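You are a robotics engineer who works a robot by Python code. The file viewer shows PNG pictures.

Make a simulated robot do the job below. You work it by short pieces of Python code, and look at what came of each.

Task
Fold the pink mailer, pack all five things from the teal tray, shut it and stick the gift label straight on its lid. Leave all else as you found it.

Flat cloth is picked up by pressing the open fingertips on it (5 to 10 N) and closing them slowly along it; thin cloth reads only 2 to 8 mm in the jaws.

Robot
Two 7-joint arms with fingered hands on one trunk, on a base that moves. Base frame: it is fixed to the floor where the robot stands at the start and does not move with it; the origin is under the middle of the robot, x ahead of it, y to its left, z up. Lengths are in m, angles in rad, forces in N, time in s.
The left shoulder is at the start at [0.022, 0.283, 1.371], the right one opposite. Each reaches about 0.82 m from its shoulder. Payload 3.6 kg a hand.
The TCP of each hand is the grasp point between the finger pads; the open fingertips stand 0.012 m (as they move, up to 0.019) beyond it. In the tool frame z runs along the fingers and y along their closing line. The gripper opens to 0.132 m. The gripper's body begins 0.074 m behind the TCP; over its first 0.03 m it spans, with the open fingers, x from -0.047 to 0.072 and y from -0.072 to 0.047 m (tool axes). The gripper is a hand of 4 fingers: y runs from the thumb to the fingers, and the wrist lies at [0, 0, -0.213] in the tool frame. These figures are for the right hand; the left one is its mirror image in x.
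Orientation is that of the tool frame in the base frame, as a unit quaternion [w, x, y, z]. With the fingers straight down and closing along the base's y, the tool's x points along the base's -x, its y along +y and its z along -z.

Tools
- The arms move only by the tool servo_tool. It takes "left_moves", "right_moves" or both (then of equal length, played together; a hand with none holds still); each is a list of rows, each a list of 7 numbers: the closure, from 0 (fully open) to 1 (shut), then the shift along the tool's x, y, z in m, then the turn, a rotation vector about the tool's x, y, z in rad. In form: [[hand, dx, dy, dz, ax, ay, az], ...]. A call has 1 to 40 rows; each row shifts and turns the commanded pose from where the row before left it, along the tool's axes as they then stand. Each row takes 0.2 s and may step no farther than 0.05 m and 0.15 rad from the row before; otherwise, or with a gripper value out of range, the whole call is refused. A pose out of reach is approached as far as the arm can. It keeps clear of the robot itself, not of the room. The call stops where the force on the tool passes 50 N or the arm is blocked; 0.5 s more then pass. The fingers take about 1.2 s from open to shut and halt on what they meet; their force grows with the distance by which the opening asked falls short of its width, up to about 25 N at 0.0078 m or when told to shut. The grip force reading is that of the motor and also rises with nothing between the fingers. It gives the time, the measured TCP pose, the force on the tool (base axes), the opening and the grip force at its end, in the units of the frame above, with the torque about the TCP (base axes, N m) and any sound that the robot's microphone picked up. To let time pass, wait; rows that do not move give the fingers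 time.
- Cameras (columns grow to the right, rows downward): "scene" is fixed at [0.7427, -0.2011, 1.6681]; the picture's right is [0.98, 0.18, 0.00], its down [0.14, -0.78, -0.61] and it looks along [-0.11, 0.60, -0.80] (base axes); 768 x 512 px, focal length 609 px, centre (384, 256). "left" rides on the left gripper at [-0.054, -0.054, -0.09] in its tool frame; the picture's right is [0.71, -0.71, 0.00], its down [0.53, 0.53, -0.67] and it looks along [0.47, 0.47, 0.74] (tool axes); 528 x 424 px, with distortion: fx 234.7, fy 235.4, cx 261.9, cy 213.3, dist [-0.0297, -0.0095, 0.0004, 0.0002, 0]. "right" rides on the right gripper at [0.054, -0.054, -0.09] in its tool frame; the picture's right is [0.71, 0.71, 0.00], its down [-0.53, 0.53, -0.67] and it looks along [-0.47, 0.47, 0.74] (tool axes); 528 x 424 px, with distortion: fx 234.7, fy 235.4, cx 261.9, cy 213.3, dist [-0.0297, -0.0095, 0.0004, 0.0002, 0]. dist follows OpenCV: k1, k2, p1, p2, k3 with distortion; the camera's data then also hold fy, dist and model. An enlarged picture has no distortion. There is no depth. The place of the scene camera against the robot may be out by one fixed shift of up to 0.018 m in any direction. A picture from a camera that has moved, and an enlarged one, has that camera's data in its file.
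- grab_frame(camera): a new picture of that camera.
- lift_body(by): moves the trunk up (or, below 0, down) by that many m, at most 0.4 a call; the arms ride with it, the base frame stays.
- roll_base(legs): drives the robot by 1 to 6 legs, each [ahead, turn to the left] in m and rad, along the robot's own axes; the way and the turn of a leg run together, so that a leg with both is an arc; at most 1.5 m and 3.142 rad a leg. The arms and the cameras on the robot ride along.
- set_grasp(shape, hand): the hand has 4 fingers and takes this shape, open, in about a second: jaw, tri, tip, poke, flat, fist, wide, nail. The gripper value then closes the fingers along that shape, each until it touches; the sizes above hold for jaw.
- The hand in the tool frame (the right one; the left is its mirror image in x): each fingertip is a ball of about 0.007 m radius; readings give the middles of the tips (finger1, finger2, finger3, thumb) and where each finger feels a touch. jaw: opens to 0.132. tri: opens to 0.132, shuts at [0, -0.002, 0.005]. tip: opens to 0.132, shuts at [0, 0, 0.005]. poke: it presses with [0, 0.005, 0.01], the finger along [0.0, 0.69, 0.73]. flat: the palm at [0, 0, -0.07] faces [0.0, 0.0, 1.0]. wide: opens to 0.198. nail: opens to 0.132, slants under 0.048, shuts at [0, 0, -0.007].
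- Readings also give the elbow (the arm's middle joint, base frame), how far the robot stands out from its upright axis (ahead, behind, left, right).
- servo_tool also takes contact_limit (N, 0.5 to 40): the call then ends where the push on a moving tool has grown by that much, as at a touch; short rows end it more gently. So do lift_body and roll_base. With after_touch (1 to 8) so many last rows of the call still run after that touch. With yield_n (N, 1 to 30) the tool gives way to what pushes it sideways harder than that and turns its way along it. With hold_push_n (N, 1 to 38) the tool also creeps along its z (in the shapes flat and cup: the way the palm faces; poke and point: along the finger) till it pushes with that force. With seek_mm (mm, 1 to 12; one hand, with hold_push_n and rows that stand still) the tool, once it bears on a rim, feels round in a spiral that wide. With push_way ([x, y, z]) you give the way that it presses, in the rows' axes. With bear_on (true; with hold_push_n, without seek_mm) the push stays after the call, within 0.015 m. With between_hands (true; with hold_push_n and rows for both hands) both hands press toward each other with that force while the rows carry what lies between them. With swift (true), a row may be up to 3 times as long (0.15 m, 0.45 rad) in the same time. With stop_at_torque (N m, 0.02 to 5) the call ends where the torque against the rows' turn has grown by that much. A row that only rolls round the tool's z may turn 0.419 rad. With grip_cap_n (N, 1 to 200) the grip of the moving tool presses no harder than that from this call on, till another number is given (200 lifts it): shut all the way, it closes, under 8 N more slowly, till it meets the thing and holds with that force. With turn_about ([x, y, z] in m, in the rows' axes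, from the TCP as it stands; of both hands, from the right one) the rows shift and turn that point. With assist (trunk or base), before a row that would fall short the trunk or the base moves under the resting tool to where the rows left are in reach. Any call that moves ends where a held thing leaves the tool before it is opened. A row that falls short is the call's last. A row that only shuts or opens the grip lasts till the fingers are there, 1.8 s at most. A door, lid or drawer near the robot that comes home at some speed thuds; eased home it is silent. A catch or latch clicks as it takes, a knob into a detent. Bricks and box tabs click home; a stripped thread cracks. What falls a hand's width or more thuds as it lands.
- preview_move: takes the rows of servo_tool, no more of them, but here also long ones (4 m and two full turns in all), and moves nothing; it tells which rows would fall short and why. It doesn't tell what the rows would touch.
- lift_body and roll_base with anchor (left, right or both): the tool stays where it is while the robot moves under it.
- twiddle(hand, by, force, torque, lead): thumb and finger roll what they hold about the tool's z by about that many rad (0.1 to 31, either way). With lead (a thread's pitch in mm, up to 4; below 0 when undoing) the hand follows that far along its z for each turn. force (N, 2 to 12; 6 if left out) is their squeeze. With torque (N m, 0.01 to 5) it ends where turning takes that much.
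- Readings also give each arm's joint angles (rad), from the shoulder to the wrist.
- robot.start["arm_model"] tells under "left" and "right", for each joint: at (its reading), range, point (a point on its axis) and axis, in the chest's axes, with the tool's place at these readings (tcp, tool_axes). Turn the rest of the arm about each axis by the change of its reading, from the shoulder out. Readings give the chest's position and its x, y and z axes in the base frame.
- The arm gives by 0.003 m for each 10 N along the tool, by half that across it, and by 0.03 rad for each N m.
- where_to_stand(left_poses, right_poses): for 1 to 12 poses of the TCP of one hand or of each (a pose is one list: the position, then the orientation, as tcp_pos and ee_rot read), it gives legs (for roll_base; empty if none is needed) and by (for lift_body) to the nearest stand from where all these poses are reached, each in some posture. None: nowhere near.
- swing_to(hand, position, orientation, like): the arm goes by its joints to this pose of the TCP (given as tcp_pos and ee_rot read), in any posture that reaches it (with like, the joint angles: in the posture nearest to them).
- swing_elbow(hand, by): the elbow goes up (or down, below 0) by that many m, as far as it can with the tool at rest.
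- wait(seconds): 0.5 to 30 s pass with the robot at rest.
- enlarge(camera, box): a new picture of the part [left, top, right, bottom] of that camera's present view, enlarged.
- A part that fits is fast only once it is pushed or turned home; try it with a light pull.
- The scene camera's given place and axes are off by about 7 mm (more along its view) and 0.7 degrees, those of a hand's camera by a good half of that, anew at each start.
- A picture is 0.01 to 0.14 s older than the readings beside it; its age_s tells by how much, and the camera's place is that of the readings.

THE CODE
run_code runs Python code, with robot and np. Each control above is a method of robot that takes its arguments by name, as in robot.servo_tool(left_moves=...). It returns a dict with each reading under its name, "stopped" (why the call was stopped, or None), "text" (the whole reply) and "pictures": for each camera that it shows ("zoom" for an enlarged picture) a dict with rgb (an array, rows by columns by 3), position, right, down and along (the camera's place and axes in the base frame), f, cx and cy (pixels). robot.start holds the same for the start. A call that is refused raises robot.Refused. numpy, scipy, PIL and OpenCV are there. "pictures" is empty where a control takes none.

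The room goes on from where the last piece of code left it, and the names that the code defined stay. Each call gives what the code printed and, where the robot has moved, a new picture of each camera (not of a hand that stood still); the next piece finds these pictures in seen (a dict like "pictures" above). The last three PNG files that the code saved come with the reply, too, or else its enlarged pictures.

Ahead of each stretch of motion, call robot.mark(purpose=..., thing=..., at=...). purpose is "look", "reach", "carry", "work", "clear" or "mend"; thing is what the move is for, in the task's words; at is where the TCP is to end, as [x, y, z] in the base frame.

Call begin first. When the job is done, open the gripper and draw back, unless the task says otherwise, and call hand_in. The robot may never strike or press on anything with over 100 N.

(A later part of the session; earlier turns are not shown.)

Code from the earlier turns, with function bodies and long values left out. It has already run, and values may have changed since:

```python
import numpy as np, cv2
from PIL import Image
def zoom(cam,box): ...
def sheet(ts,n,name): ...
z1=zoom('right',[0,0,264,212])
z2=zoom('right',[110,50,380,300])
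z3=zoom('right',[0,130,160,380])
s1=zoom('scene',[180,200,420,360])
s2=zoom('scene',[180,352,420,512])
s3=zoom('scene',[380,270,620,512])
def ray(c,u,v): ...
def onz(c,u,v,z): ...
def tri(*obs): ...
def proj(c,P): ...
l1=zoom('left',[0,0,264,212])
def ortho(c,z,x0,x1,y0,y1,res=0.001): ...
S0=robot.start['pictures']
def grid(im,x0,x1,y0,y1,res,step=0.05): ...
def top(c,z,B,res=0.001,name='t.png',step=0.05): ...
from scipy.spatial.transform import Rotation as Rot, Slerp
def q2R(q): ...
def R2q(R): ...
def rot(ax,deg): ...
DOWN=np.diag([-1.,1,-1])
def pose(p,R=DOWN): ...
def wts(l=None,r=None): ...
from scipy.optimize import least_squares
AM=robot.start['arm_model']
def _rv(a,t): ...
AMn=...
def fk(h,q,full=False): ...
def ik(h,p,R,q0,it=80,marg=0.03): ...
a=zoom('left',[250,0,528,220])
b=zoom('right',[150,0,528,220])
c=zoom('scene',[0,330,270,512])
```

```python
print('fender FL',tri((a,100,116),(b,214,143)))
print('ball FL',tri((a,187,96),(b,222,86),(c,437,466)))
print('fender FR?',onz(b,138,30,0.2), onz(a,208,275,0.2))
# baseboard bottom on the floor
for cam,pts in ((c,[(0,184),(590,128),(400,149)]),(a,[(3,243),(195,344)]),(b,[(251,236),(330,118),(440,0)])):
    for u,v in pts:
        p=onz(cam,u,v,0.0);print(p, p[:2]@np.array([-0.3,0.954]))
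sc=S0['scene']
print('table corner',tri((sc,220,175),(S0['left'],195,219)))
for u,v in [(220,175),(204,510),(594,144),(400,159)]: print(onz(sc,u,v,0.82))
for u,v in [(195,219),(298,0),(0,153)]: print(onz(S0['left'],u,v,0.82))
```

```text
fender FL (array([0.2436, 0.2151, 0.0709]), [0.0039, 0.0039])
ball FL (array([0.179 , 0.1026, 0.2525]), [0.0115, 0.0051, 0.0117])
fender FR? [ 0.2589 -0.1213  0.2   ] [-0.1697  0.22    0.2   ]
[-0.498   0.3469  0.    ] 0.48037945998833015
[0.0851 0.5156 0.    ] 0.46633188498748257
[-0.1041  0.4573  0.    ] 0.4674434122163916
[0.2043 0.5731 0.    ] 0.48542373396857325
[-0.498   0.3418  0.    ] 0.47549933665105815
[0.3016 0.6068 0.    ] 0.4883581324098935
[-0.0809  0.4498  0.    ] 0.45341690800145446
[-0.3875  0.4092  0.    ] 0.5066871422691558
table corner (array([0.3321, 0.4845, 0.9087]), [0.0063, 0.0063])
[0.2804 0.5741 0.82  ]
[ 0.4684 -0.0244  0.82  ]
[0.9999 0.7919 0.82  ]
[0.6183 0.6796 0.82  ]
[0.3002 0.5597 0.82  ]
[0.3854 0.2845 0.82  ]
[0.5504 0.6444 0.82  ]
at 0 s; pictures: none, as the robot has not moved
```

```python
n1=np.array([0.954,0.3,0]);n2=np.array([-0.3,0.954,0])
for u,v in [(0,84),(13,85),(140,175),(270,260)]:
    p=onz(b,u,v,0.0);print(p,p@n1,p@n2)
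for u,v in [(355,52),(528,168)]:
    p=onz(z1,u,v,0.0);print('z1',p,p@n1,p@n2)
for u,v in [(90,0),(300,125),(480,225)]:
    p=onz(z1,u,v,0.815);print('edge',p,p@n1,p@n2)
for u,v in [(0,105),(90,420)]:
    p=onz(z1,u,v,0.815);print('right edge',p,p@n1,p@n2)
for u,v in [(120,0),(160,165),(185,232),(190,65),(222,232)]:
    p=onz(z3,u,v,0.815);print('z3',p,p@n1,p@n2)
for u,v in [(527,251),(627,492),(752,470)]:
    p=onz(sc,u,v,0.815);print('card',p,p@n1,p@n2)
p=onz(sc,720,508,0.83);print('tray',p,p@n1,p@n2)
a2=zoom('right',[0,0,140,260]); a3=zoom('right',[0,200,140,424])
```

```text
[ 0.6239 -0.3704  0.    ] 0.4840985638665936 -0.5404918529264504
[ 0.597  -0.3403  0.    ] 0.4674832367188551 -0.503730684168517
[0.4823 0.1141 0.    ] 0.49435413837938674 -0.035879558174003935
[0.2945 0.7625 0.    ] 0.5097443041525189 0.6390428633776738
z1 [ 0.5938 -0.3339  0.    ] 0.4663627986573911 -0.4966796014936999
z1 [0.4706 0.1013 0.    ] 0.4793654327687869 -0.04457428957667865
edge [ 0.5468 -0.2683  0.815 ] 0.4410967251349698 -0.420029510370199
edge [ 0.5105 -0.1344  0.815 ] 0.4466609176135293 -0.28137084516926936
edge [0.4629 0.0193 0.815 ] 0.4474210094919796 -0.12046658274891575
right edge [ 0.6678 -0.3097  0.815 ] 0.5441495853762935 -0.4958226624218313
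right edge [ 1.0311 -0.2023  0.815 ] 0.9229439948567768 -0.5022812427786378
z3 [ 0.8221 -0.2649  0.815 ] 0.7048362112903824 -0.49938612084199635
z3 [ 1.1169 -0.1885  0.815 ] 1.0089983787019923 -0.514922173580236
z3 [ 1.3144 -0.1222  0.815 ] 1.217273557074651 -0.5109280668046032
z3 [ 0.8657 -0.1929  0.815 ] 0.7680538873869727 -0.44373904128484504
z3 [ 1.2639 -0.0715  0.815 ] 1.1843025251528483 -0.4474108871670426
card [0.8762 0.4941 0.815 ] 0.9841175849123376 0.20846822103091409
card [1.0246 0.0996 0.815 ] 1.0073694996411304 -0.21233514942654153
card [1.1974 0.1605 0.815 ] 1.190429389280331 -0.20607957219971815
tray [1.1388 0.0948 0.83  ] 1.114825994135798 -0.25118150513038945
at 0 s; pictures: 041_zoom.png, 042_zoom.png
```

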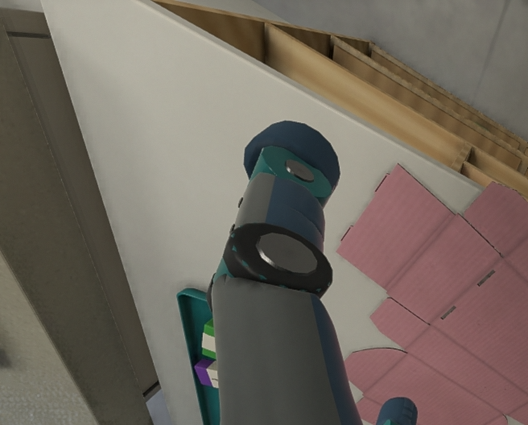

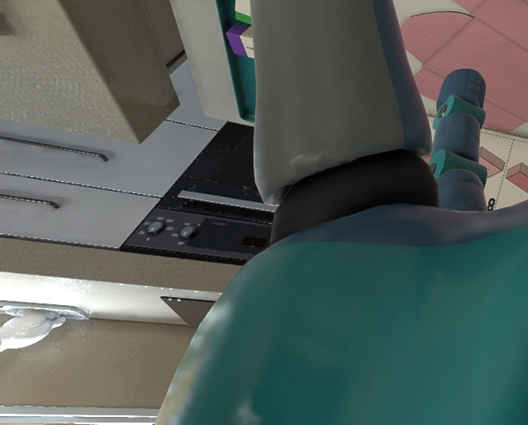

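```python
import copy
TH=np.radians(16.7); n1=np.array([np.cos(TH),np.sin(TH),0]); n2=np.array([-np.sin(TH),np.cos(TH),0])
ST=dict(robot.start)
def cur(h): return np.array(ST[h+'_tcp_pos'],float),q2R(ST[h+'_ee_rot'])
def rows_from(p0,R0,poses):
    rows=[];p,R=p0,R0
    for (pp,RR,g) in poses:
        rows.append([float(np.clip(g,0,1))]+[float(x) for x in R.T@(pp-p)]+[float(x) for x in Rot.from_matrix(R.T@RR).as_rotvec()]);p,R=pp,RR
    return rows
def seg(a,b,n):
    rv=Rot.from_matrix(b[1]@a[1].T).as_rotvec()
    return [(a[0]+(b[0]-a[0])*t,Rot.from_rotvec(rv*t).as_matrix()@a[1],a[2]+(b[2]-a[2])*t) for t in np.arange(1,n+1)/n]
def nsteps(a,b,ds=0.04,da=0.13):
    return max(1,int(np.ceil(max(np.linalg.norm(b[0]-a[0])/ds,Rot.from_matrix(b[1]@a[1].T).magnitude()/da)-1e-9)))
def path(a,wps,ds=0.04,da=0.13):
    out=[]
    for w in wps:
        w=(np.array(w[0],float),w[1],w[2]); out+=seg(a,w,nsteps(a,w,ds,da));a=w
    return out
def frameZ(z,y):
    z=np.array(z,float);z/=np.linalg.norm(z);y=np.array(y,float);y=y-z*(y@z);y/=np.linalg.norm(y);return np.c_[np.cross(y,z),y,z]
def tilt(deg,az):
    # rotation that swings the pointing direction from straight down toward azimuth az
    a=np.radians(az);return rot([np.sin(a),-np.cos(a),0],deg)
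def prev(h,wps):
    p,R=cur(h)
    r=robot.preview_move(**{h+'_moves':rows_from(p,R,[(np.array(w[0],float),w[1],w[2]) for w in wps])})
    return r
r=prev('right',[((0.3,-0.05,0.96),DOWN,0),((0.25,-0.05,0.96),DOWN,0),((0.2,-0.05,0.96),DOWN,0),((0.15,-0.05,0.96),DOWN,0)])
print(r['text']); print({k:v for k,v in r.items() if k not in('text','pictures')})
print(tilt(30,0)@np.array([0,0,-1]))
```

```text
every row is in reach
right fingertips at the last pose, as now bent (base frame): [[0.077, -0.05, 0.957], [0.149, 0.022, 0.957], [0.221, -0.05, 0.957], [0.149, -0.123, 0.957]]
{'stopped': None, 'every row is in reach': '', 'right fingertips at the last pose, as now bent (base frame)': [[0.077, -0.05, 0.957], [0.149, 0.022, 0.957], [0.221, -0.05, 0.957], [0.149, -0.123, 0.957]]}
[ 0.5    0.    -0.866]
at 0 s; pictures: scene
```

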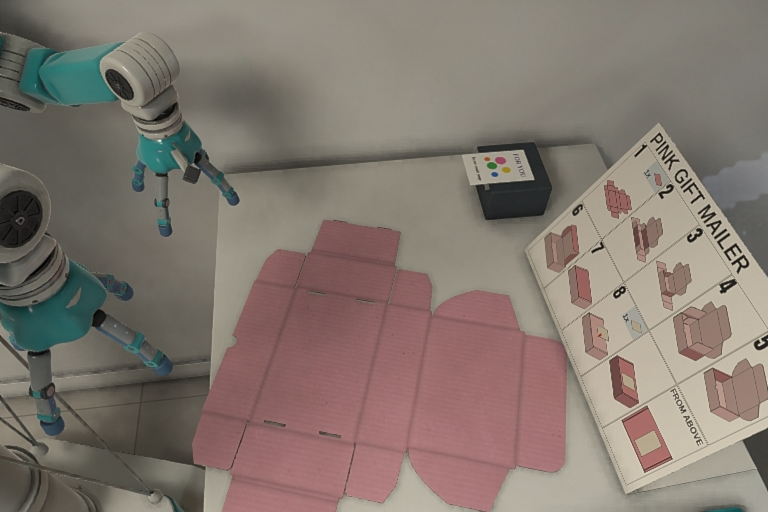

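```python
r=prev('right',[((0.15,-0.05,0.96),DOWN,0),((0.12,-0.05,0.96),DOWN,0),((0.09,-0.05,0.96),DOWN,0),((0.05,-0.05,0.96),DOWN,0)]);print(r['text'])
r=prev('right',[((0.26,0.03,0.96),DOWN,0),((0.26,0.03,0.96),tilt(15,20)@DOWN,0),((0.26,0.03,0.96),tilt(30,20)@DOWN,0),((0.26,0.03,0.96),tilt(45,20)@DOWN,0),((0.26,0.03,0.96),tilt(60,20)@DOWN,0)]);print(r['text'])
r=prev('left',[((0.36,0.2,0.96),tilt(15,-20)@DOWN,0),((0.36,0.15,0.96),tilt(35,-20)@rot('z',90)@DOWN,0),((0.36,0.15,0.96),tilt(35,-20)@rot('z',170)@DOWN,0)]);print(r['text'])
r=prev('left',[((0.36,0.2,0.96),tilt(15,-20)@DOWN,0),((0.36,0.15,0.96),tilt(35,-20)@rot('z',-90)@DOWN,0),((0.36,0.15,0.96),tilt(35,-20)@rot('z',-170)@DOWN,0)]);print(r['text'])
def chestT(stand):
    x,y,hd,zc=stand; return np.array([x,y,zc]),rot('z',hd)
def ikw(h,p,R,stand,q0=None,tries=1):
    c,Rc=chestT(stand)
    seeds=[q0 if q0 is not None else ST[h+'_joint angles']]
    rng=np.random.default_rng(0)
    for i in range(tries-1): seeds.append(np.array([0.7,0.3,-0.4,1.3,0,0,0])+rng.normal(size=7)*np.array([.4,.3,.5,.3,1.5,1,1.5]))
    best=None
    for s in seeds:
        q,e=ik(h,Rc.T@(np.array(p)-c),Rc.T@R,s)
        if best is None or e<best[1]-1e-4: best=(q,e)
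        if e<5e-4:break
    q,e=best;el=Rc@fk(h,q,True)[2][3]+c
    return q,e,el
for yaw in (0,90,180,-90):
    q,e,el=ikw('left',(0.55,0.27,0.83),tilt(30,-20)@rot('z',yaw)@DOWN,(0.187,0.015,16.7,1.22));print(yaw,q,round(e,4),el,el@n2)
```

```text
right hand would fall short: row 2, 3, 4 (row 2: the arm would meet the robot's body; short by 0.026 m and 0.0 rad; the last pose is in reach with the trunk moved by -0.55 m; with assist the robot looks for a place from which the rows are in reach)
right fingertips at the last pose, as now bent (base frame): [[-0.023, -0.05, 0.957], [0.049, 0.022, 0.957], [0.121, -0.05, 0.957], [0.049, -0.123, 0.957]]
every row is in reach
right fingertips at the last pose, as now bent (base frame): [[0.223, 0.043, 0.901], [0.251, 0.099, 0.981], [0.303, 0.02, 1.018], [0.275, -0.037, 0.938]]
left hand would fall short: row 2, 3 (row 2: the arm would meet the robot's body; short by 0.008 m and 0.227 rad; another posture of the arm reaches the last pose; with assist the robot looks for a place from which the rows are in reach)
left fingertips at the last pose, as now bent (base frame): [[0.302, 0.157, 0.917], [0.347, 0.077, 0.965], [0.421, 0.14, 0.999], [0.377, 0.219, 0.951]]
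every row is in reach
left fingertips at the last pose, as now bent (base frame): [[0.301, 0.132, 0.922], [0.368, 0.079, 0.979], [0.423, 0.165, 0.994], [0.355, 0.218, 0.937]]
0 [ 0.174   0.271  -0.4377  1.9574  0.3677 -1.4503  1.8832] 0.0002 [0.1843 0.381  0.9268] 0.3119786774940749
90 [ 0.0535 -0.1727 -0.1126  1.9491  0.0951 -1.5651  2.972 ] 0.0 [0.1836 0.249  0.9166] 0.18571130548383255
180 [ 1.6295 -0.3714  2.5356  1.6951 -0.8366 -1.3417  2.972 ] 0.0928 [0.4388 0.201  1.1799] 0.06639750054181677
-90 [ 0.4288  0.64   -0.8278  1.9714  0.55   -1.2311  0.7615] 0.0001 [0.2239 0.4861 0.9941] 0.40130902414736
at 0 s; pictures: scene
```

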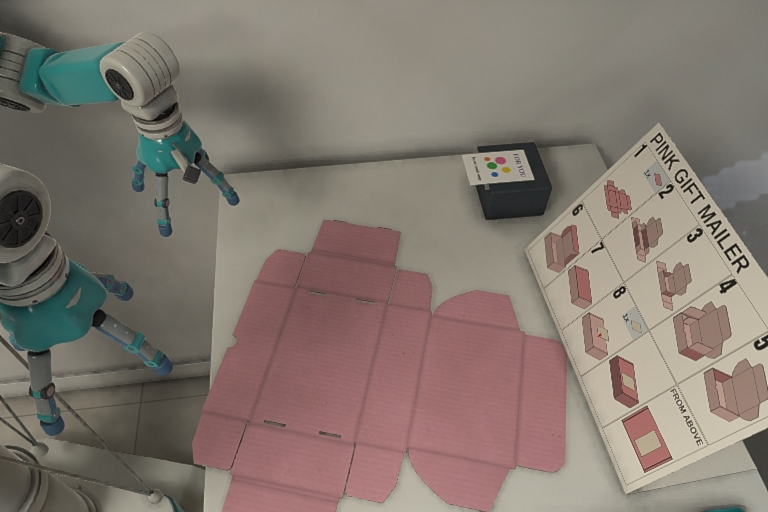

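```python
CMD={h:cur(h) for h in('left','right')}; G={'left':0.0,'right':0.0}
LOG=[]
def upd(r):
    for k,v in r.items():
        if k not in('pictures','text'): ST[k]=v
    LOG.append({k:v for k,v in r.items() if k!='pictures'})
    return r
def brief(r,hs=('left','right')):
    print('t',r.get('time'),'stopped:',r.get('stopped'))
    for h in hs:
        if h+'_tcp_pos' in r:
            el=np.array(r[h+'_elbow'])
            print(h,'p',r[h+'_tcp_pos'],'F',r[h+'_ft_force'],'T',r[h+'_torque'],'gap',r[h+'_finger_gap'],'ff',r[h+'_finger_force'],'q',r[h+'_joint angles'],'elbow',el,'v=%.3f'%(el@n2))
    known=('time','left_','right_','trunk travel','robot x','stands out','chest')
    for ln in r['text'].split('\n'):
        if not ln.startswith(known) or 'touch' in ln: print('  >',ln)
def sync(hs=('left','right')):
    for h in hs: CMD[h]=cur(h)
def play(left=None,right=None,quiet=False,**kw):
    P={'left':left,'right':right}; n=max(len(v) for v in P.values() if v)
    r=None
    for i0 in range(0,n,40):
        k={}
        for h,v in P.items():
            if v:
                v=list(v)+[v[-1]]*(n-len(v)); ch=v[i0:i0+40]
                k[h+'_moves']=rows_from(*CMD[h],ch)
        r=upd(robot.servo_tool(**k,**kw))
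        for h,v in P.items():
            if v:
                v=list(v)+[v[-1]]*(n-len(v)); e=v[i0:i0+40][-1]
                G[h]=e[2]
                CMD[h]=(e[0],e[1]) if not(r['stopped'] or 'hold_push_n' in kw or 'yield_n' in kw) else cur(h)
        if r['stopped']: break
    if not quiet: brief(r)
    return r
def here(h): return (CMD[h][0],CMD[h][1],G[h])
def to(h,*wps,**k): return path(here(h),wps,**k)
def resamp(a,wps,n):
    # n equal-ish steps through the waypoints
    fine=[a]+path(a,wps,0.004,0.013); idx=np.round(np.linspace(0,len(fine)-1,n+1)).astype(int)[1:]
    return [fine[i] for i in idx]
def both(lw,rw,ds=0.038,da=0.125):
    n=max(len(path(here('left'),lw,ds,da)),len(path(here('right'),rw,ds,da)))
    return dict(left=resamp(here('left'),lw,n),right=resamp(here('right'),rw,n))
def check(left=None,right=None):
    n=max(len(v) for v in (left,right) if v);k={}
    for h,v in(('left',left),('right',right)):
        if v:
            v=list(v)+[v[-1]]*(n-len(v))
            if n>40: v=[v[i] for i in np.round(np.linspace(0,n-1,40)).astype(int)]
            k[h+'_moves']=rows_from(*CMD[h],v)
    t=robot.preview_move(**k)['text'];print('PREVIEW:',' | '.join(l for l in t.split('\n') if 'fingertips at' not in l));return 'every row is in reach' in t
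def tips(h):
    p,R=cur(h);return p+np.array(ST[h+'_fingertips'])@R.T
STAND=(0.187,0.012,16.7)
def pre(p,R,by=-0.15):
    Rz=rot('z',-STAND[2]);return Rz@(np.array(p)-[STAND[0],STAND[1],by]),Rz@R
RLh=tilt(35,0)@rot('z',-45)@DOWN
RRn=tilt(10,60)@rot('z',-30)@DOWN
pl,Rl=pre((0.575,0.225,0.90),RLh); pr,Rr=pre((0.72,0.0,0.97),RRn)
print(pl,pr)
m=both([(pl,Rl,0.45)],[(pr,Rr,0.7)])
ok=check(**m)
for h,p,R in(('left',pl,Rl),('right',pr,Rr)):
    print(ikw(h,p,R,(0,0,0,1.37)))
```

```text
[0.4328 0.0925 1.05  ] [ 0.5071 -0.1647  1.12  ]
PREVIEW: every row is in reach
(array([ 0.4969,  0.4037, -0.8032,  2.0634,  0.2485, -1.5852,  1.5698]), np.float64(0.00011575403663211609), array([0.1955, 0.3711, 1.1241]))
(array([ 1.0011,  0.6559, -0.8036,  1.6209,  1.144 , -1.6517,  0.2111]), np.float64(1.5849362964364587e-06), array([ 0.2994, -0.4077,  1.2688]))
at 0 s; pictures: scene
```

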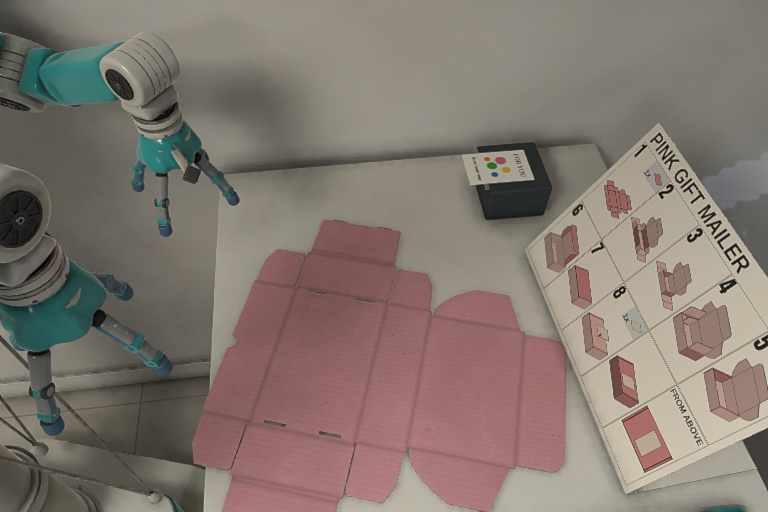

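```python
robot.mark(purpose='reach',thing='pink mailer',at=[float(x) for x in pr])
r=upd(robot.set_grasp(shape='nail',hand='right')); print(r['right_fingertips'])
r=play(**m); print(r['right_fingertips'],r['left_fingertips'],r['stands out'])
```

```text
[[0.094, -0.0002, -0.0069], [0.0009, 0.0721, 0.0054], [-0.0945, 0.0005, -0.0066], [0.0003, -0.073, 0.005]]
t 4.1 stopped: None
left p [0.4325, 0.0917, 1.0499] F [-0.6, 0.6, 0.0] T [0.0, 0.02, -0.02] gap 0.0723 ff 0.2 q [0.593, 0.487, -0.902, 2.079, 0.321, -1.564, 1.705] elbow [0.2198 0.3857 1.1464] v=0.306
right p [0.5055, -0.1646, 1.1232] F [0.6, -0.3, -0.2] T [0.03, 0.05, 0.02] gap 0.0386 ff 0.1 q [0.995, 0.654, -0.782, 1.639, 1.14, -1.674, 0.218] elbow [ 0.301  -0.4095  1.2676] v=-0.479
  > left joints allow a turn about the tool's z of: [5.585, -2.094]
  > right joints allow a turn about the tool's z of: [2.967, -3.316]
[[0.095, 0.0008, -0.0084], [-0.0004, 0.0238, -0.0064], [-0.0953, -0.0001, -0.0073], [-0.0002, -0.0266, -0.0071]] [[-0.0423, -0.0005, 0.0051], [0.0002, 0.043, 0.0049], [0.0429, -0.0002, 0.0054], [0.0006, -0.0431, 0.0049]] [0.581, 0.25, 0.458, 0.484]
at 4 s; pictures: scene, right, left
```

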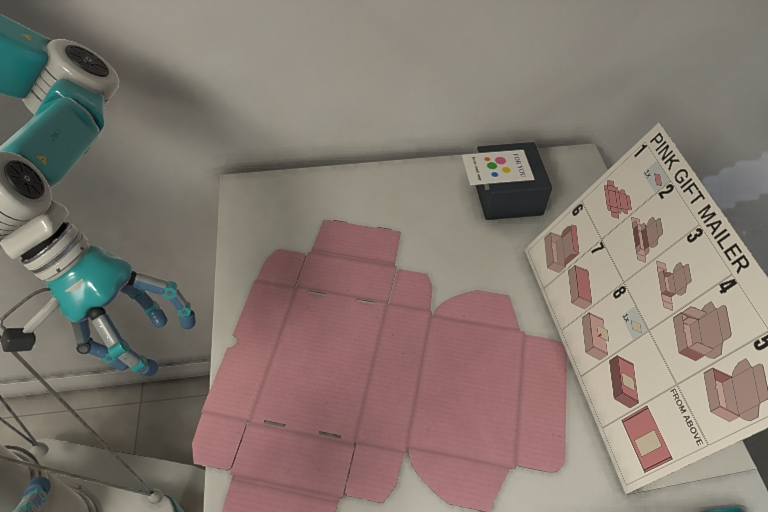

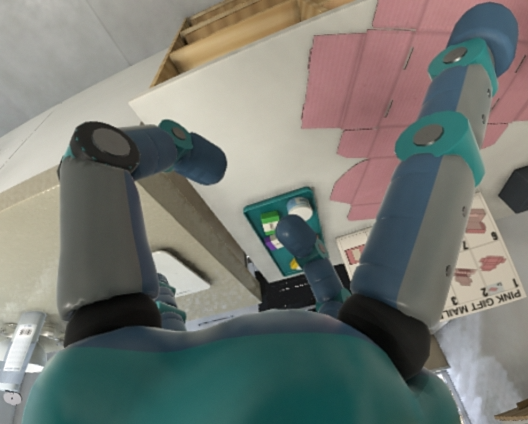

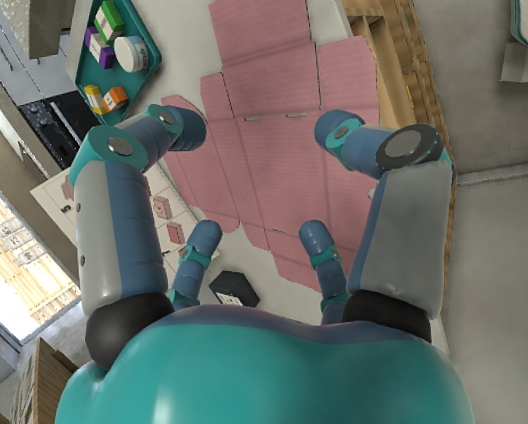

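```python
P1=dict(seen)
a=zoom('right',[140,100,260,200]); b=zoom('left',[50,0,200,130]); c=zoom('right',[230,175,350,285])
T1=(b,c)
```

```text
at 4 s; pictures: 055_zoom.png, 056_zoom.png, 057_zoom.png
```

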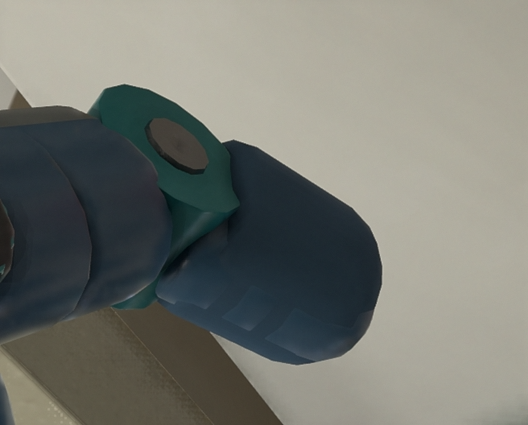

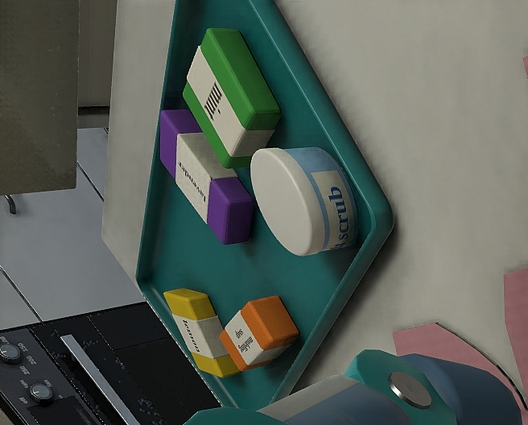

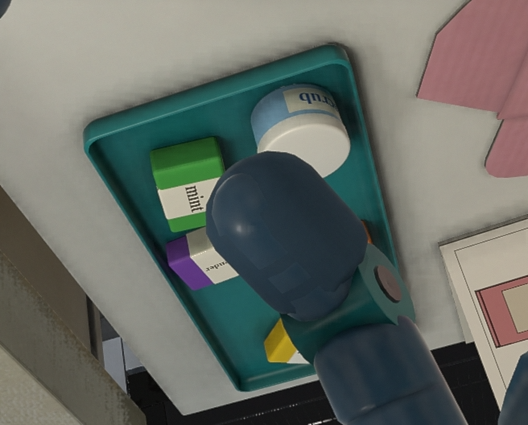

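```python
robot.mark(purpose='reach',thing='pink mailer',at=[0.72,0.0,0.97])
r=upd(robot.roll_base(legs=[[0.08,0.0],[0.107,0.2875]])); brief(r); print(r['robot x, y, heading'])
if not r['stopped']:
    r=upd(robot.lift_body(by=-0.15)); brief(r); print(r['chest position'],r['chest axes'])
sync()
```

```text
t 6.7 stopped: None
left p [0.5743, 0.2195, 1.0511] F [0.6, -0.5, -0.8] T [0.01, -0.01, -0.01] gap 0.0727 ff 0.0 q [0.592, 0.487, -0.904, 2.08, 0.314, -1.564, 1.705] elbow [0.2826 0.4453 1.1462] v=0.345
right p [0.7178, -0.0059, 1.1225] F [-0.4, -0.2, -0.4] T [0.02, -0.02, -0.02] gap 0.0387 ff 0.0 q [0.995, 0.656, -0.78, 1.641, 1.141, -1.674, 0.216] elbow [ 0.5892 -0.3008  1.2653] v=-0.457
[0.1912, 0.0074, 0.288]
t 9.1 stopped: None
left p [0.5731, 0.219, 0.9024] F [1.1, 1.0, -0.7] T [0.0, -0.01, 0.0] gap 0.0727 ff 0.2 q [0.323, 0.169, -0.595, 2.077, 0.063, -1.658, 1.253] elbow [0.2366 0.3515 0.9305] v=0.269
right p [0.717, -0.0072, 0.9722] F [0.4, -0.3, 0.6] T [-0.01, 0.0, -0.02] gap 0.0387 ff 0.0 q [0.967, 0.625, -0.717, 1.653, 1.094, -1.724, 0.201] elbow [ 0.588  -0.2915  1.1034] v=-0.448
[0.1896, 0.0073, 1.2189] [[0.9584, 0.2851, -0.0113], [-0.2851, 0.9585, -0.0001], [0.0109, 0.0033, 0.9999]]
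at 9 s; pictures: scene, right, left
```

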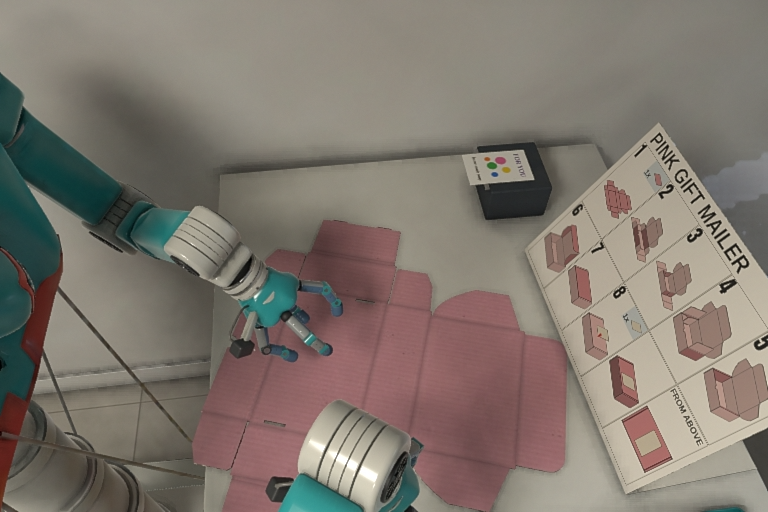

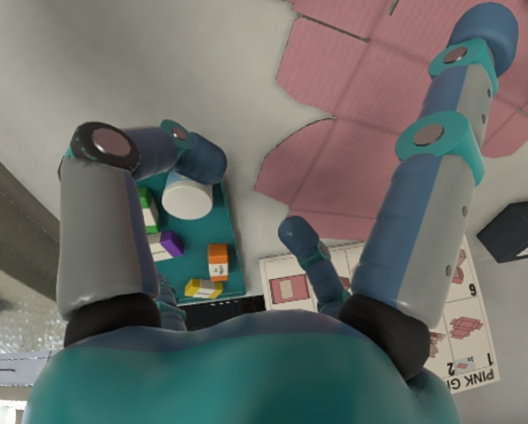

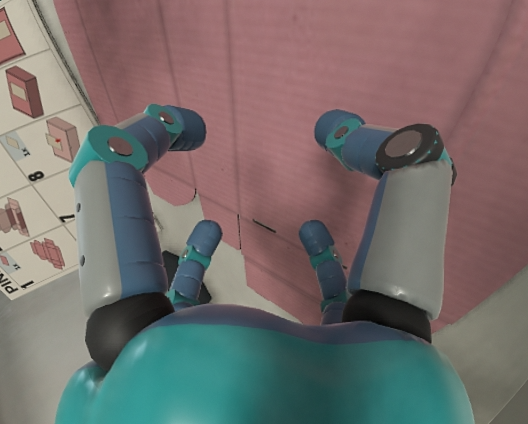

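```python
P2=dict(seen)
zr2=zoom('right',[240,0,440,200]); zl2=zoom('left',[160,150,340,320])
robot.mark(purpose='reach',thing='pink mailer',at=[0.575,0.215,0.85])
play(left=to('left',((0.575,0.215,0.872),RLh,0.45)),quiet=True)
r=play(left=to('left',((0.575,0.215,0.825),RLh,0.45),ds=0.004),contact_limit=3)
print(tips('left'))
Image.fromarray(zr2['rgb']).resize((1056,850),Image.LANCZOS).save('a.png');Image.fromarray(zl2['rgb']).resize((1056,850),Image.LANCZOS).save('b.png')
```

```text
t 11.6 stopped: stopped in row 6 (left hand): the force on the tool changed by as much as was asked; the commanded pose now lies on the row's line, as far along as the tool got
left p [0.5753, 0.2153, 0.8523] F [-0.2, 0.2, 0.3] T [0.03, 0.01, 0.03] gap 0.0722 ff 0.0 q [0.257, 0.175, -0.634, 1.972, 0.021, -1.496, 1.26] elbow [0.2168 0.3457 0.9275] v=0.269
right p [0.7187, -0.0067, 0.9723] F [0.2, 0.0, 1.5] T [0.0, -0.01, 0.06] gap 0.0387 ff 0.0 q [0.967, 0.625, -0.717, 1.648, 1.094, -1.723, 0.199] elbow [ 0.588  -0.2915  1.1034] v=-0.448
  > left_touch: [-, -, -, [0.0046, -0.0458, 0.0126]]
  > left joints allow a turn about the tool's z of: [6.283, -0.873]
  > stopped in row 6 (left hand): the force on the tool changed by as much as was asked; the commanded pose now lies on the row's line, as far along as the tool got
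[[0.6024 0.185  0.8651]
 [0.6029 0.2458 0.8656]
 [0.5534 0.2455 0.8304]
 [0.5528 0.1852 0.8306]]
at 12 s; pictures: scene, left, a.png, b.png
```

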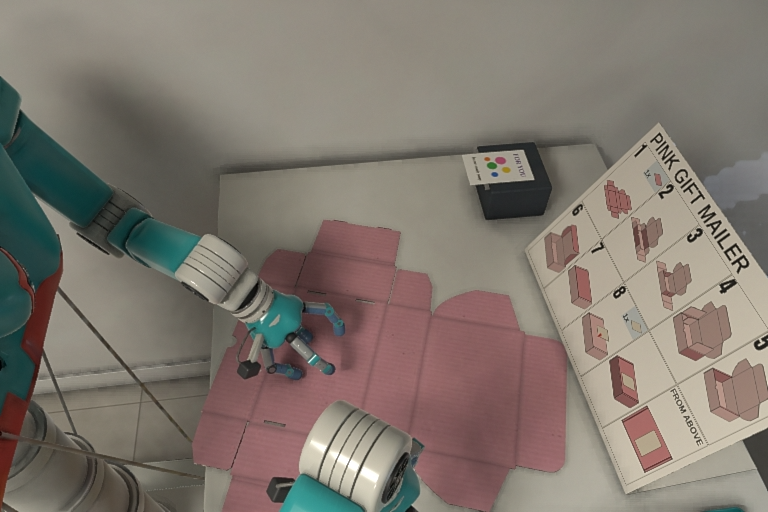

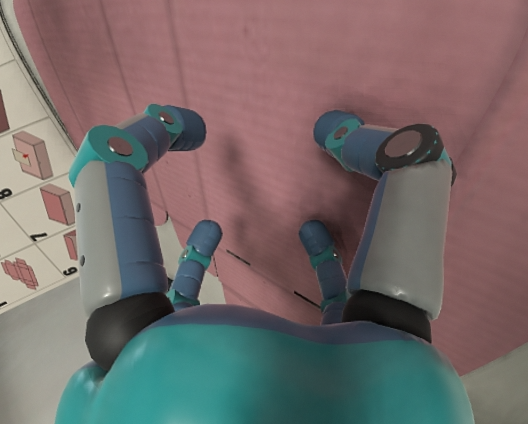

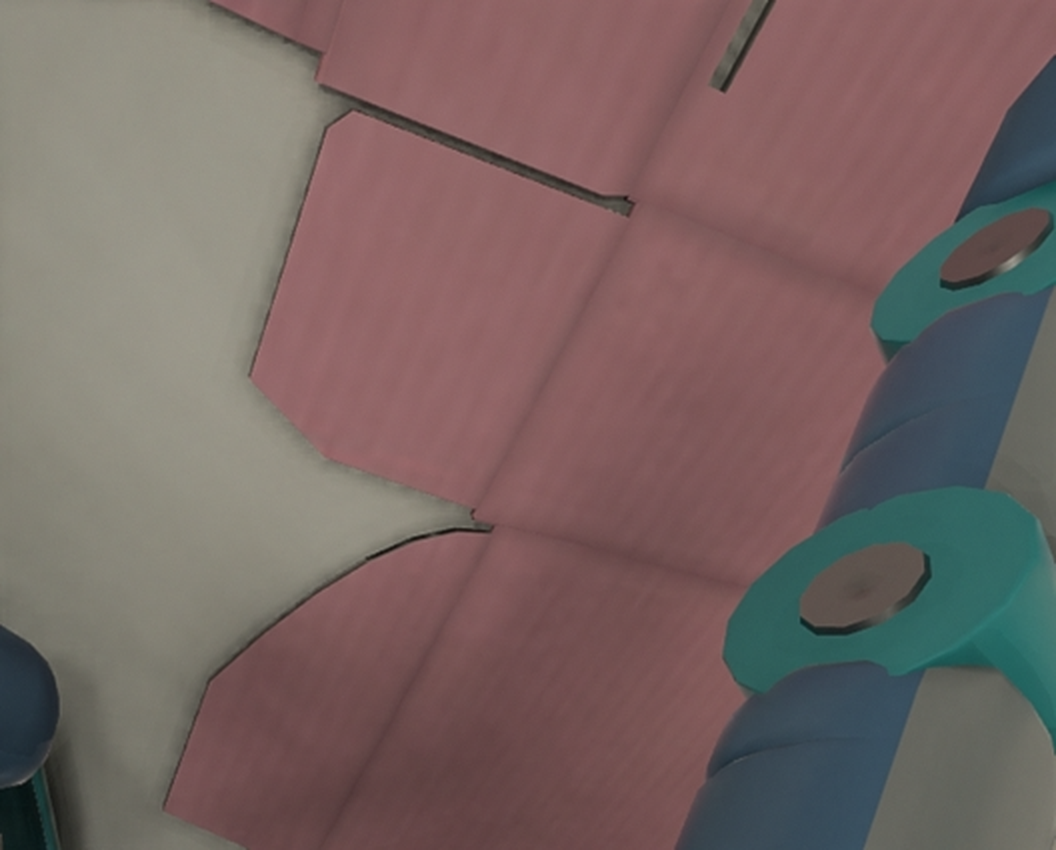

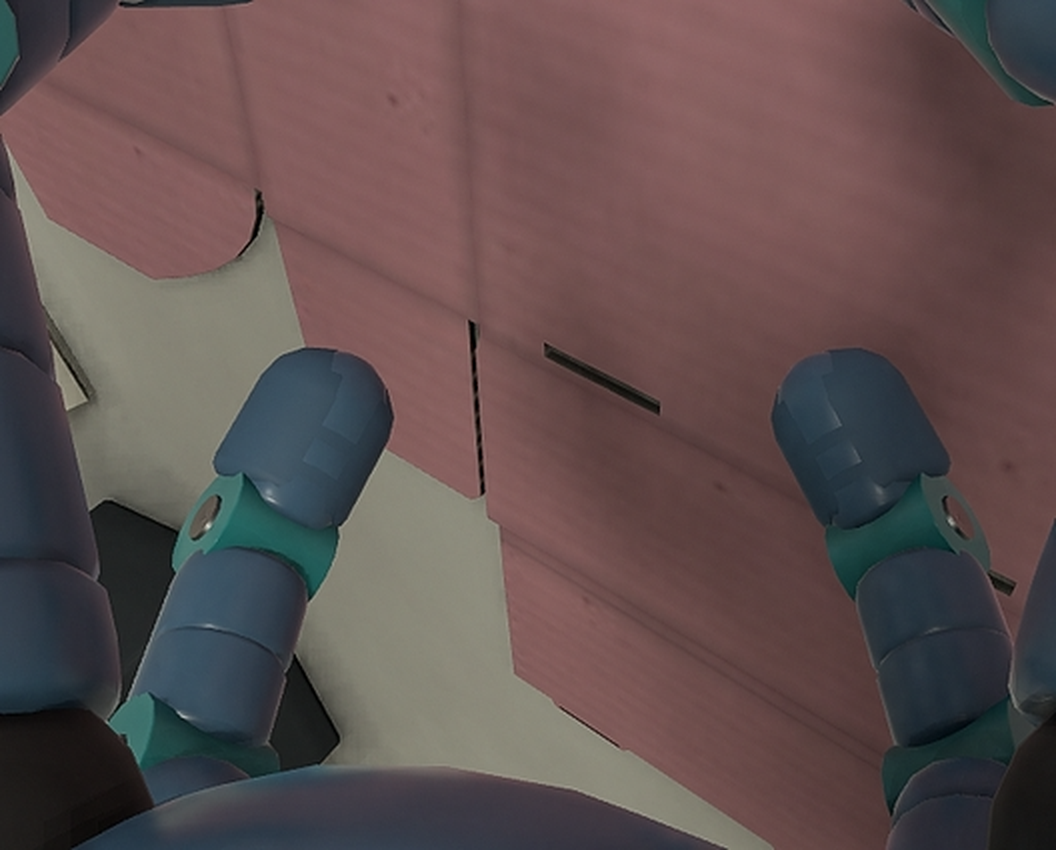

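```python
ZT=0.8215
zs=zoom('scene',[230,290,370,390])
zl3=zoom('left',[160,150,340,320])
tp=tips('left')
im=zs['rgb'].copy()
for uv in proj(zs,tp): cv2.circle(im,(int(uv[0]),int(uv[1])),3,(255,0,0),-1)
Image.fromarray(im).save('a.png')
im=cv2.resize(zl3['rgb'],None,fx=2,fy=2,interpolation=cv2.INTER_CUBIC)
for uv in proj(zl3,tp)*2: cv2.circle(im,(int(uv[0]),int(uv[1])),3,(255,0,0),-1)
Image.fromarray(im).save('b.png')
zr3=zoom('right',[150,100,350,270])
im=cv2.resize(zr3['rgb'],None,fx=2,fy=2,interpolation=cv2.INTER_CUBIC)
for uv in proj(zr3,tips('right'))*2: cv2.circle(im,(int(uv[0]),int(uv[1])),3,(255,0,0),-1)
Image.fromarray(im).save('c.png')
print(proj(zs,tp),proj(zl3,tp)*2,proj(zr3,tips('right'))*2)
```

```text
[[565.6478 406.6035]
 [613.0615 221.5742]
 [460.451  256.1079]
 [408.4604 432.8558]] [[265.5784   6.2704]
 [351.1688 459.631 ]
 [841.5597 454.7372]
 [944.7002   9.124 ]] [[1731.4161 -208.7209]
 [ 759.9013  717.3682]
 [  99.196   950.9111]
 [ 374.8582  420.852 ]]
at 12 s; pictures: a.png, b.png, c.png
```

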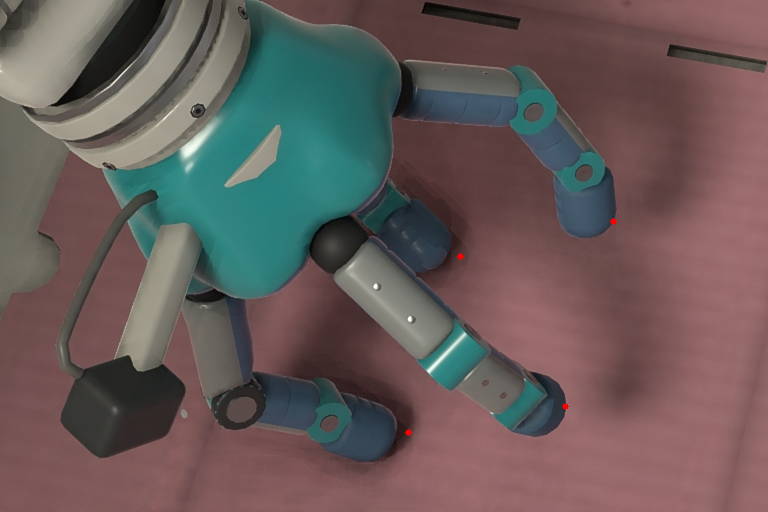

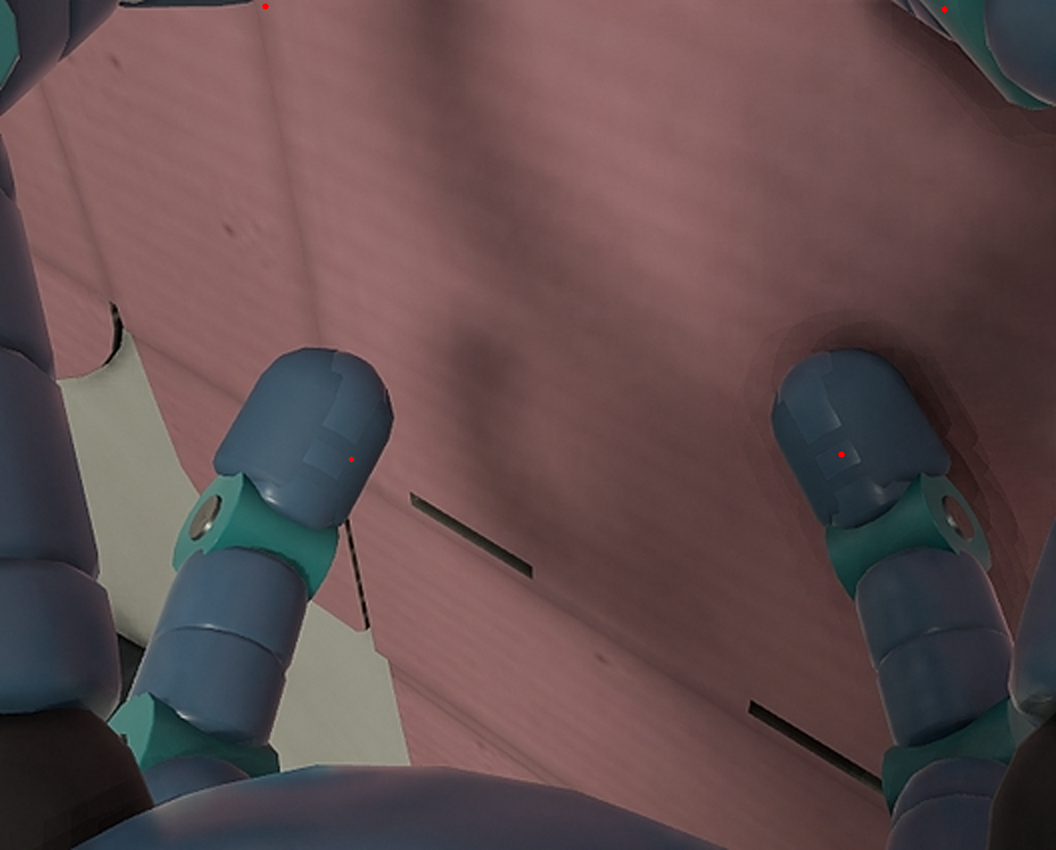

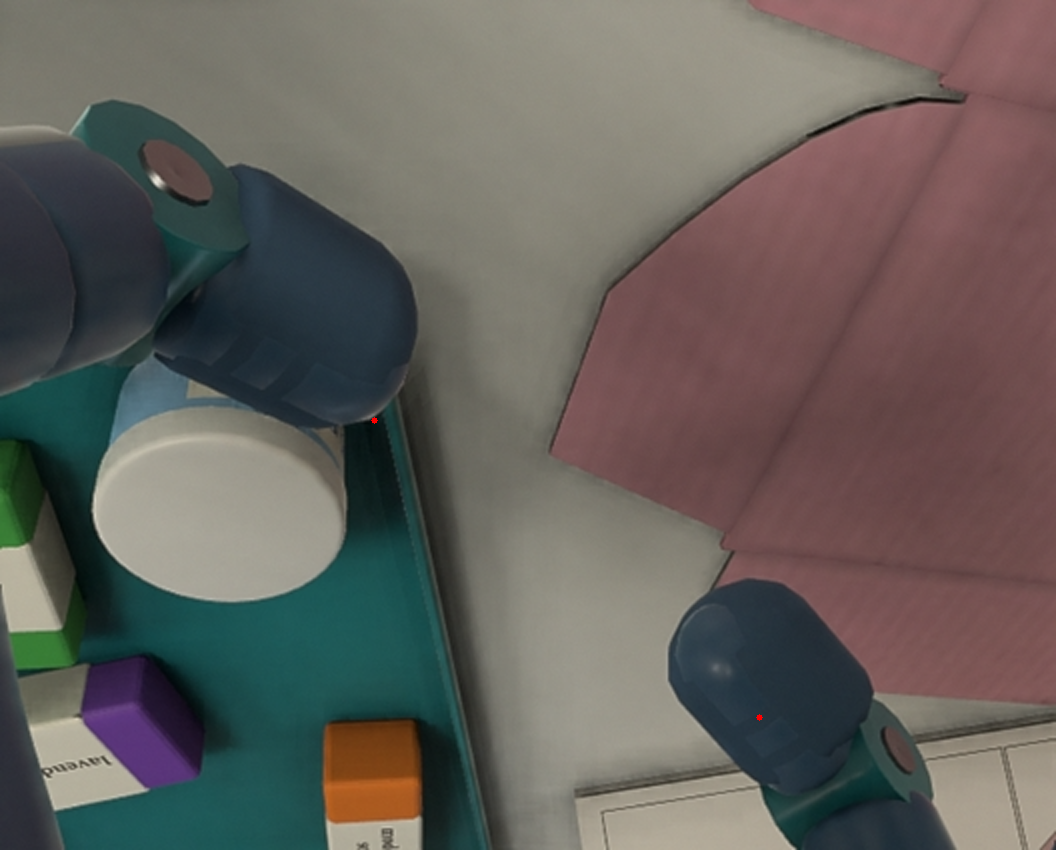

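```python
CAL={'scene':np.zeros(6),'left':np.zeros(6),'right':np.zeros(6)}
def fix(c,name,e=None):
    e=CAL[name] if e is None else e
    M=np.c_[c['right'],c['down'],c['along']]; d=dict(c)
    d['position']=np.array(c['position'])+M@e[:3]; M2=M@Rot.from_rotvec(e[3:]).as_matrix()
    d['right'],d['down'],d['along']=M2.T; return d
S='scene';L='left';Rr_='right'
OBS={
'F1':[(zr2,Rr_,124.5,188),(s2,S,649,483),(z2,Rr_,118,231)],
'F2':[(zr2,Rr_,163.5,229),(s2,S,691,428)],
'F4':[(zr2,Rr_,104,341),(zr3,Rr_,304,145.5),(s3,S,273,494)],
'F5':[(zr2,Rr_,82,402.5),(zr3,Rr_,275.5,226),(s3,S,362,512)],
'F7':[(zr2,Rr_,157.5,39),(s2,S,520,468),(z2,Rr_,139,207)],
'F8':[(zr3,Rr_,360.5,273),(s3,S,416,420)],
'D':[(z2,Rr_,213,226),(s2,S,480,265),(P1['left'],L,252,119)],
'C':[(z2,Rr_,259,184),(s2,S,303,229),(P1['left'],L,296,115)],
'B':[(zl2,L,301,189.5),(s1,S,592,324),(z2,Rr_,334,319),(zl3,L,236,267.5)],
'A':[(s1,S,438,298),(z2,Rr_,378,290)],
'G1':[(zl2,L,257,336),(s1,S,706,101)],
'G2':[(l1,L,173,182),(s1,S,460,63)],
'G3':[(l1,L,338,155),(s1,S,314,157)],
'G4':[(l1,L,380,139),(s1,S,277,188)],
'G5':[(zl2,L,77.5,139.5),(s3,S,335,42)],
'G6':[(zl2,L,24,109),(s3,S,406,54)],
'G7':[(zl2,L,244,259),(zl3,L,188,325.5),(s1,S,692,213)],
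'G8':[(l1,L,233,73),(s1,S,411,167)],
'H1':[(z2,Rr_,152,44),(P1['right'],Rr_,314,36)],
'H2':[(z2,Rr_,79,151),(P1['right'],Rr_,302,128)],
}
keys=list(OBS)
tipobs=[(536,404),(586,208),(422,245),(370,432)]
def unpack(x): return {'scene':x[:6],'left':x[6:12],'right':x[12:18]},x[18],x[19:].reshape(-1,2)
def res(x):
    E,z,Pts=unpack(x);o=[]
    for k,p in zip(keys,Pts):
        for c,n,u,v in OBS[k]:
            o+=list((proj(fix(c,n,E[n]),np.r_[p,z])[0]-[u,v])/1.2)
    o+=list(((proj(fix(zs,S,E[S]),tp)-tipobs)/10).ravel())
    o+=list(E[S]/np.r_[[.01]*3,[.01]*3])+list(E[L]/np.r_[[.003]*3,[.006]*3])+list(E[Rr_]/np.r_[[.003]*3,[.006]*3])+[(z-ZT)/0.0007]
    return np.array(o)
x0=np.r_[np.zeros(18),ZT,np.array([onz(OBS[k][0][0],*OBS[k][0][2:],ZT)[:2] for k in keys]).ravel()]
sol=least_squares(res,x0,loss='soft_l1',x_scale=0.003)
E,z,Pts=unpack(sol.x);print(E,z,np.sqrt(np.mean(sol.fun**2)));print(np.round(sol.fun,1))
for k,p in zip(keys,Pts):print(k,p)
CAL.update(E)
top(fix(sc,S),ZT,(0.38,0.98,-0.1,0.54),0.0006,'a.png',0.02);
```

```text
{'scene': array([ 0.0041,  0.0085,  0.0132,  0.0041,  0.0035, -0.0085]), 'left': array([ 0.0009,  0.0049, -0.0009,  0.0017,  0.0025, -0.0045]), 'right': array([ 0.0009,  0.0033,  0.0019, -0.0047,  0.0077, -0.0019])} 0.8218293623842302 0.7438755251177714
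[-0.4 -0.3  0.2 -0.1  0.3  0.5 -0.9 -1.2  0.6 -0.7 -0.4 -2.1  1.2  1.5 -0.   0.7 -0.8  0.4  1.1  1.2 -1.5  0.4  0.   0.1  0.  -0.3 -0.5 -3.5  0.9
  1.  -0.4  0.9  0.2 -0.3  0.2  0.1  0.6  0.2 -0.2 -0.1  0.   0.1  0.4  0.6 -0.7 -0.6  0.2  0.  -0.4 -1.6  0.7  1.1 -0.  -0.1 -0.2 -0.1 -0.  -0.1
 -0.1 -0.1  0.4 -0.1  0.4 -0.2 -1.7  0.3 -0.8  0.8 -1.1  0.3 -0.6  0.7 -0.4 -0.2 -0.3 -0.4  0.  -0.5 -0.1 -0.5 -0.1 -0.9  1.4  1.   0.6  0.2  0.6
 -0.4  0.3 -0.9  0.6 -0.  -1.   0.4  0.4 -0.1 -0.6  0.4 -0.4 -0.8 -0.4  0.1  0.5 -0.1  0.2 -1.   0.4  0.8  1.3  0.4  0.3 -0.8  0.3  1.6 -0.3  0.3
  0.4 -0.8  0.3  1.1  0.6 -0.8  1.3 -0.3  0.5]
F1 [0.7101 0.0279]
F2 [0.7235 0.0531]
F4 [0.7936 0.0421]
F5 [0.8477 0.0415]
F7 [0.6568 0.0242]
F8 [0.8783 0.104 ]
D [0.6207 0.1046]
C [0.5398 0.1063]
B [0.6246 0.3327]
A [0.5437 0.3337]
G1 [0.6573 0.489 ]
G2 [0.517  0.4908]
G3 [0.455  0.4098]
G4 [0.4417 0.3859]
G5 [0.8011 0.3892]
G6 [0.8565 0.3884]
G7 [0.6631 0.4112]
G8 [0.5085 0.4144]
H1 [ 0.5047 -0.0506]
H2 [ 0.6449 -0.0519]
at 12 s; pictures: a.png
```

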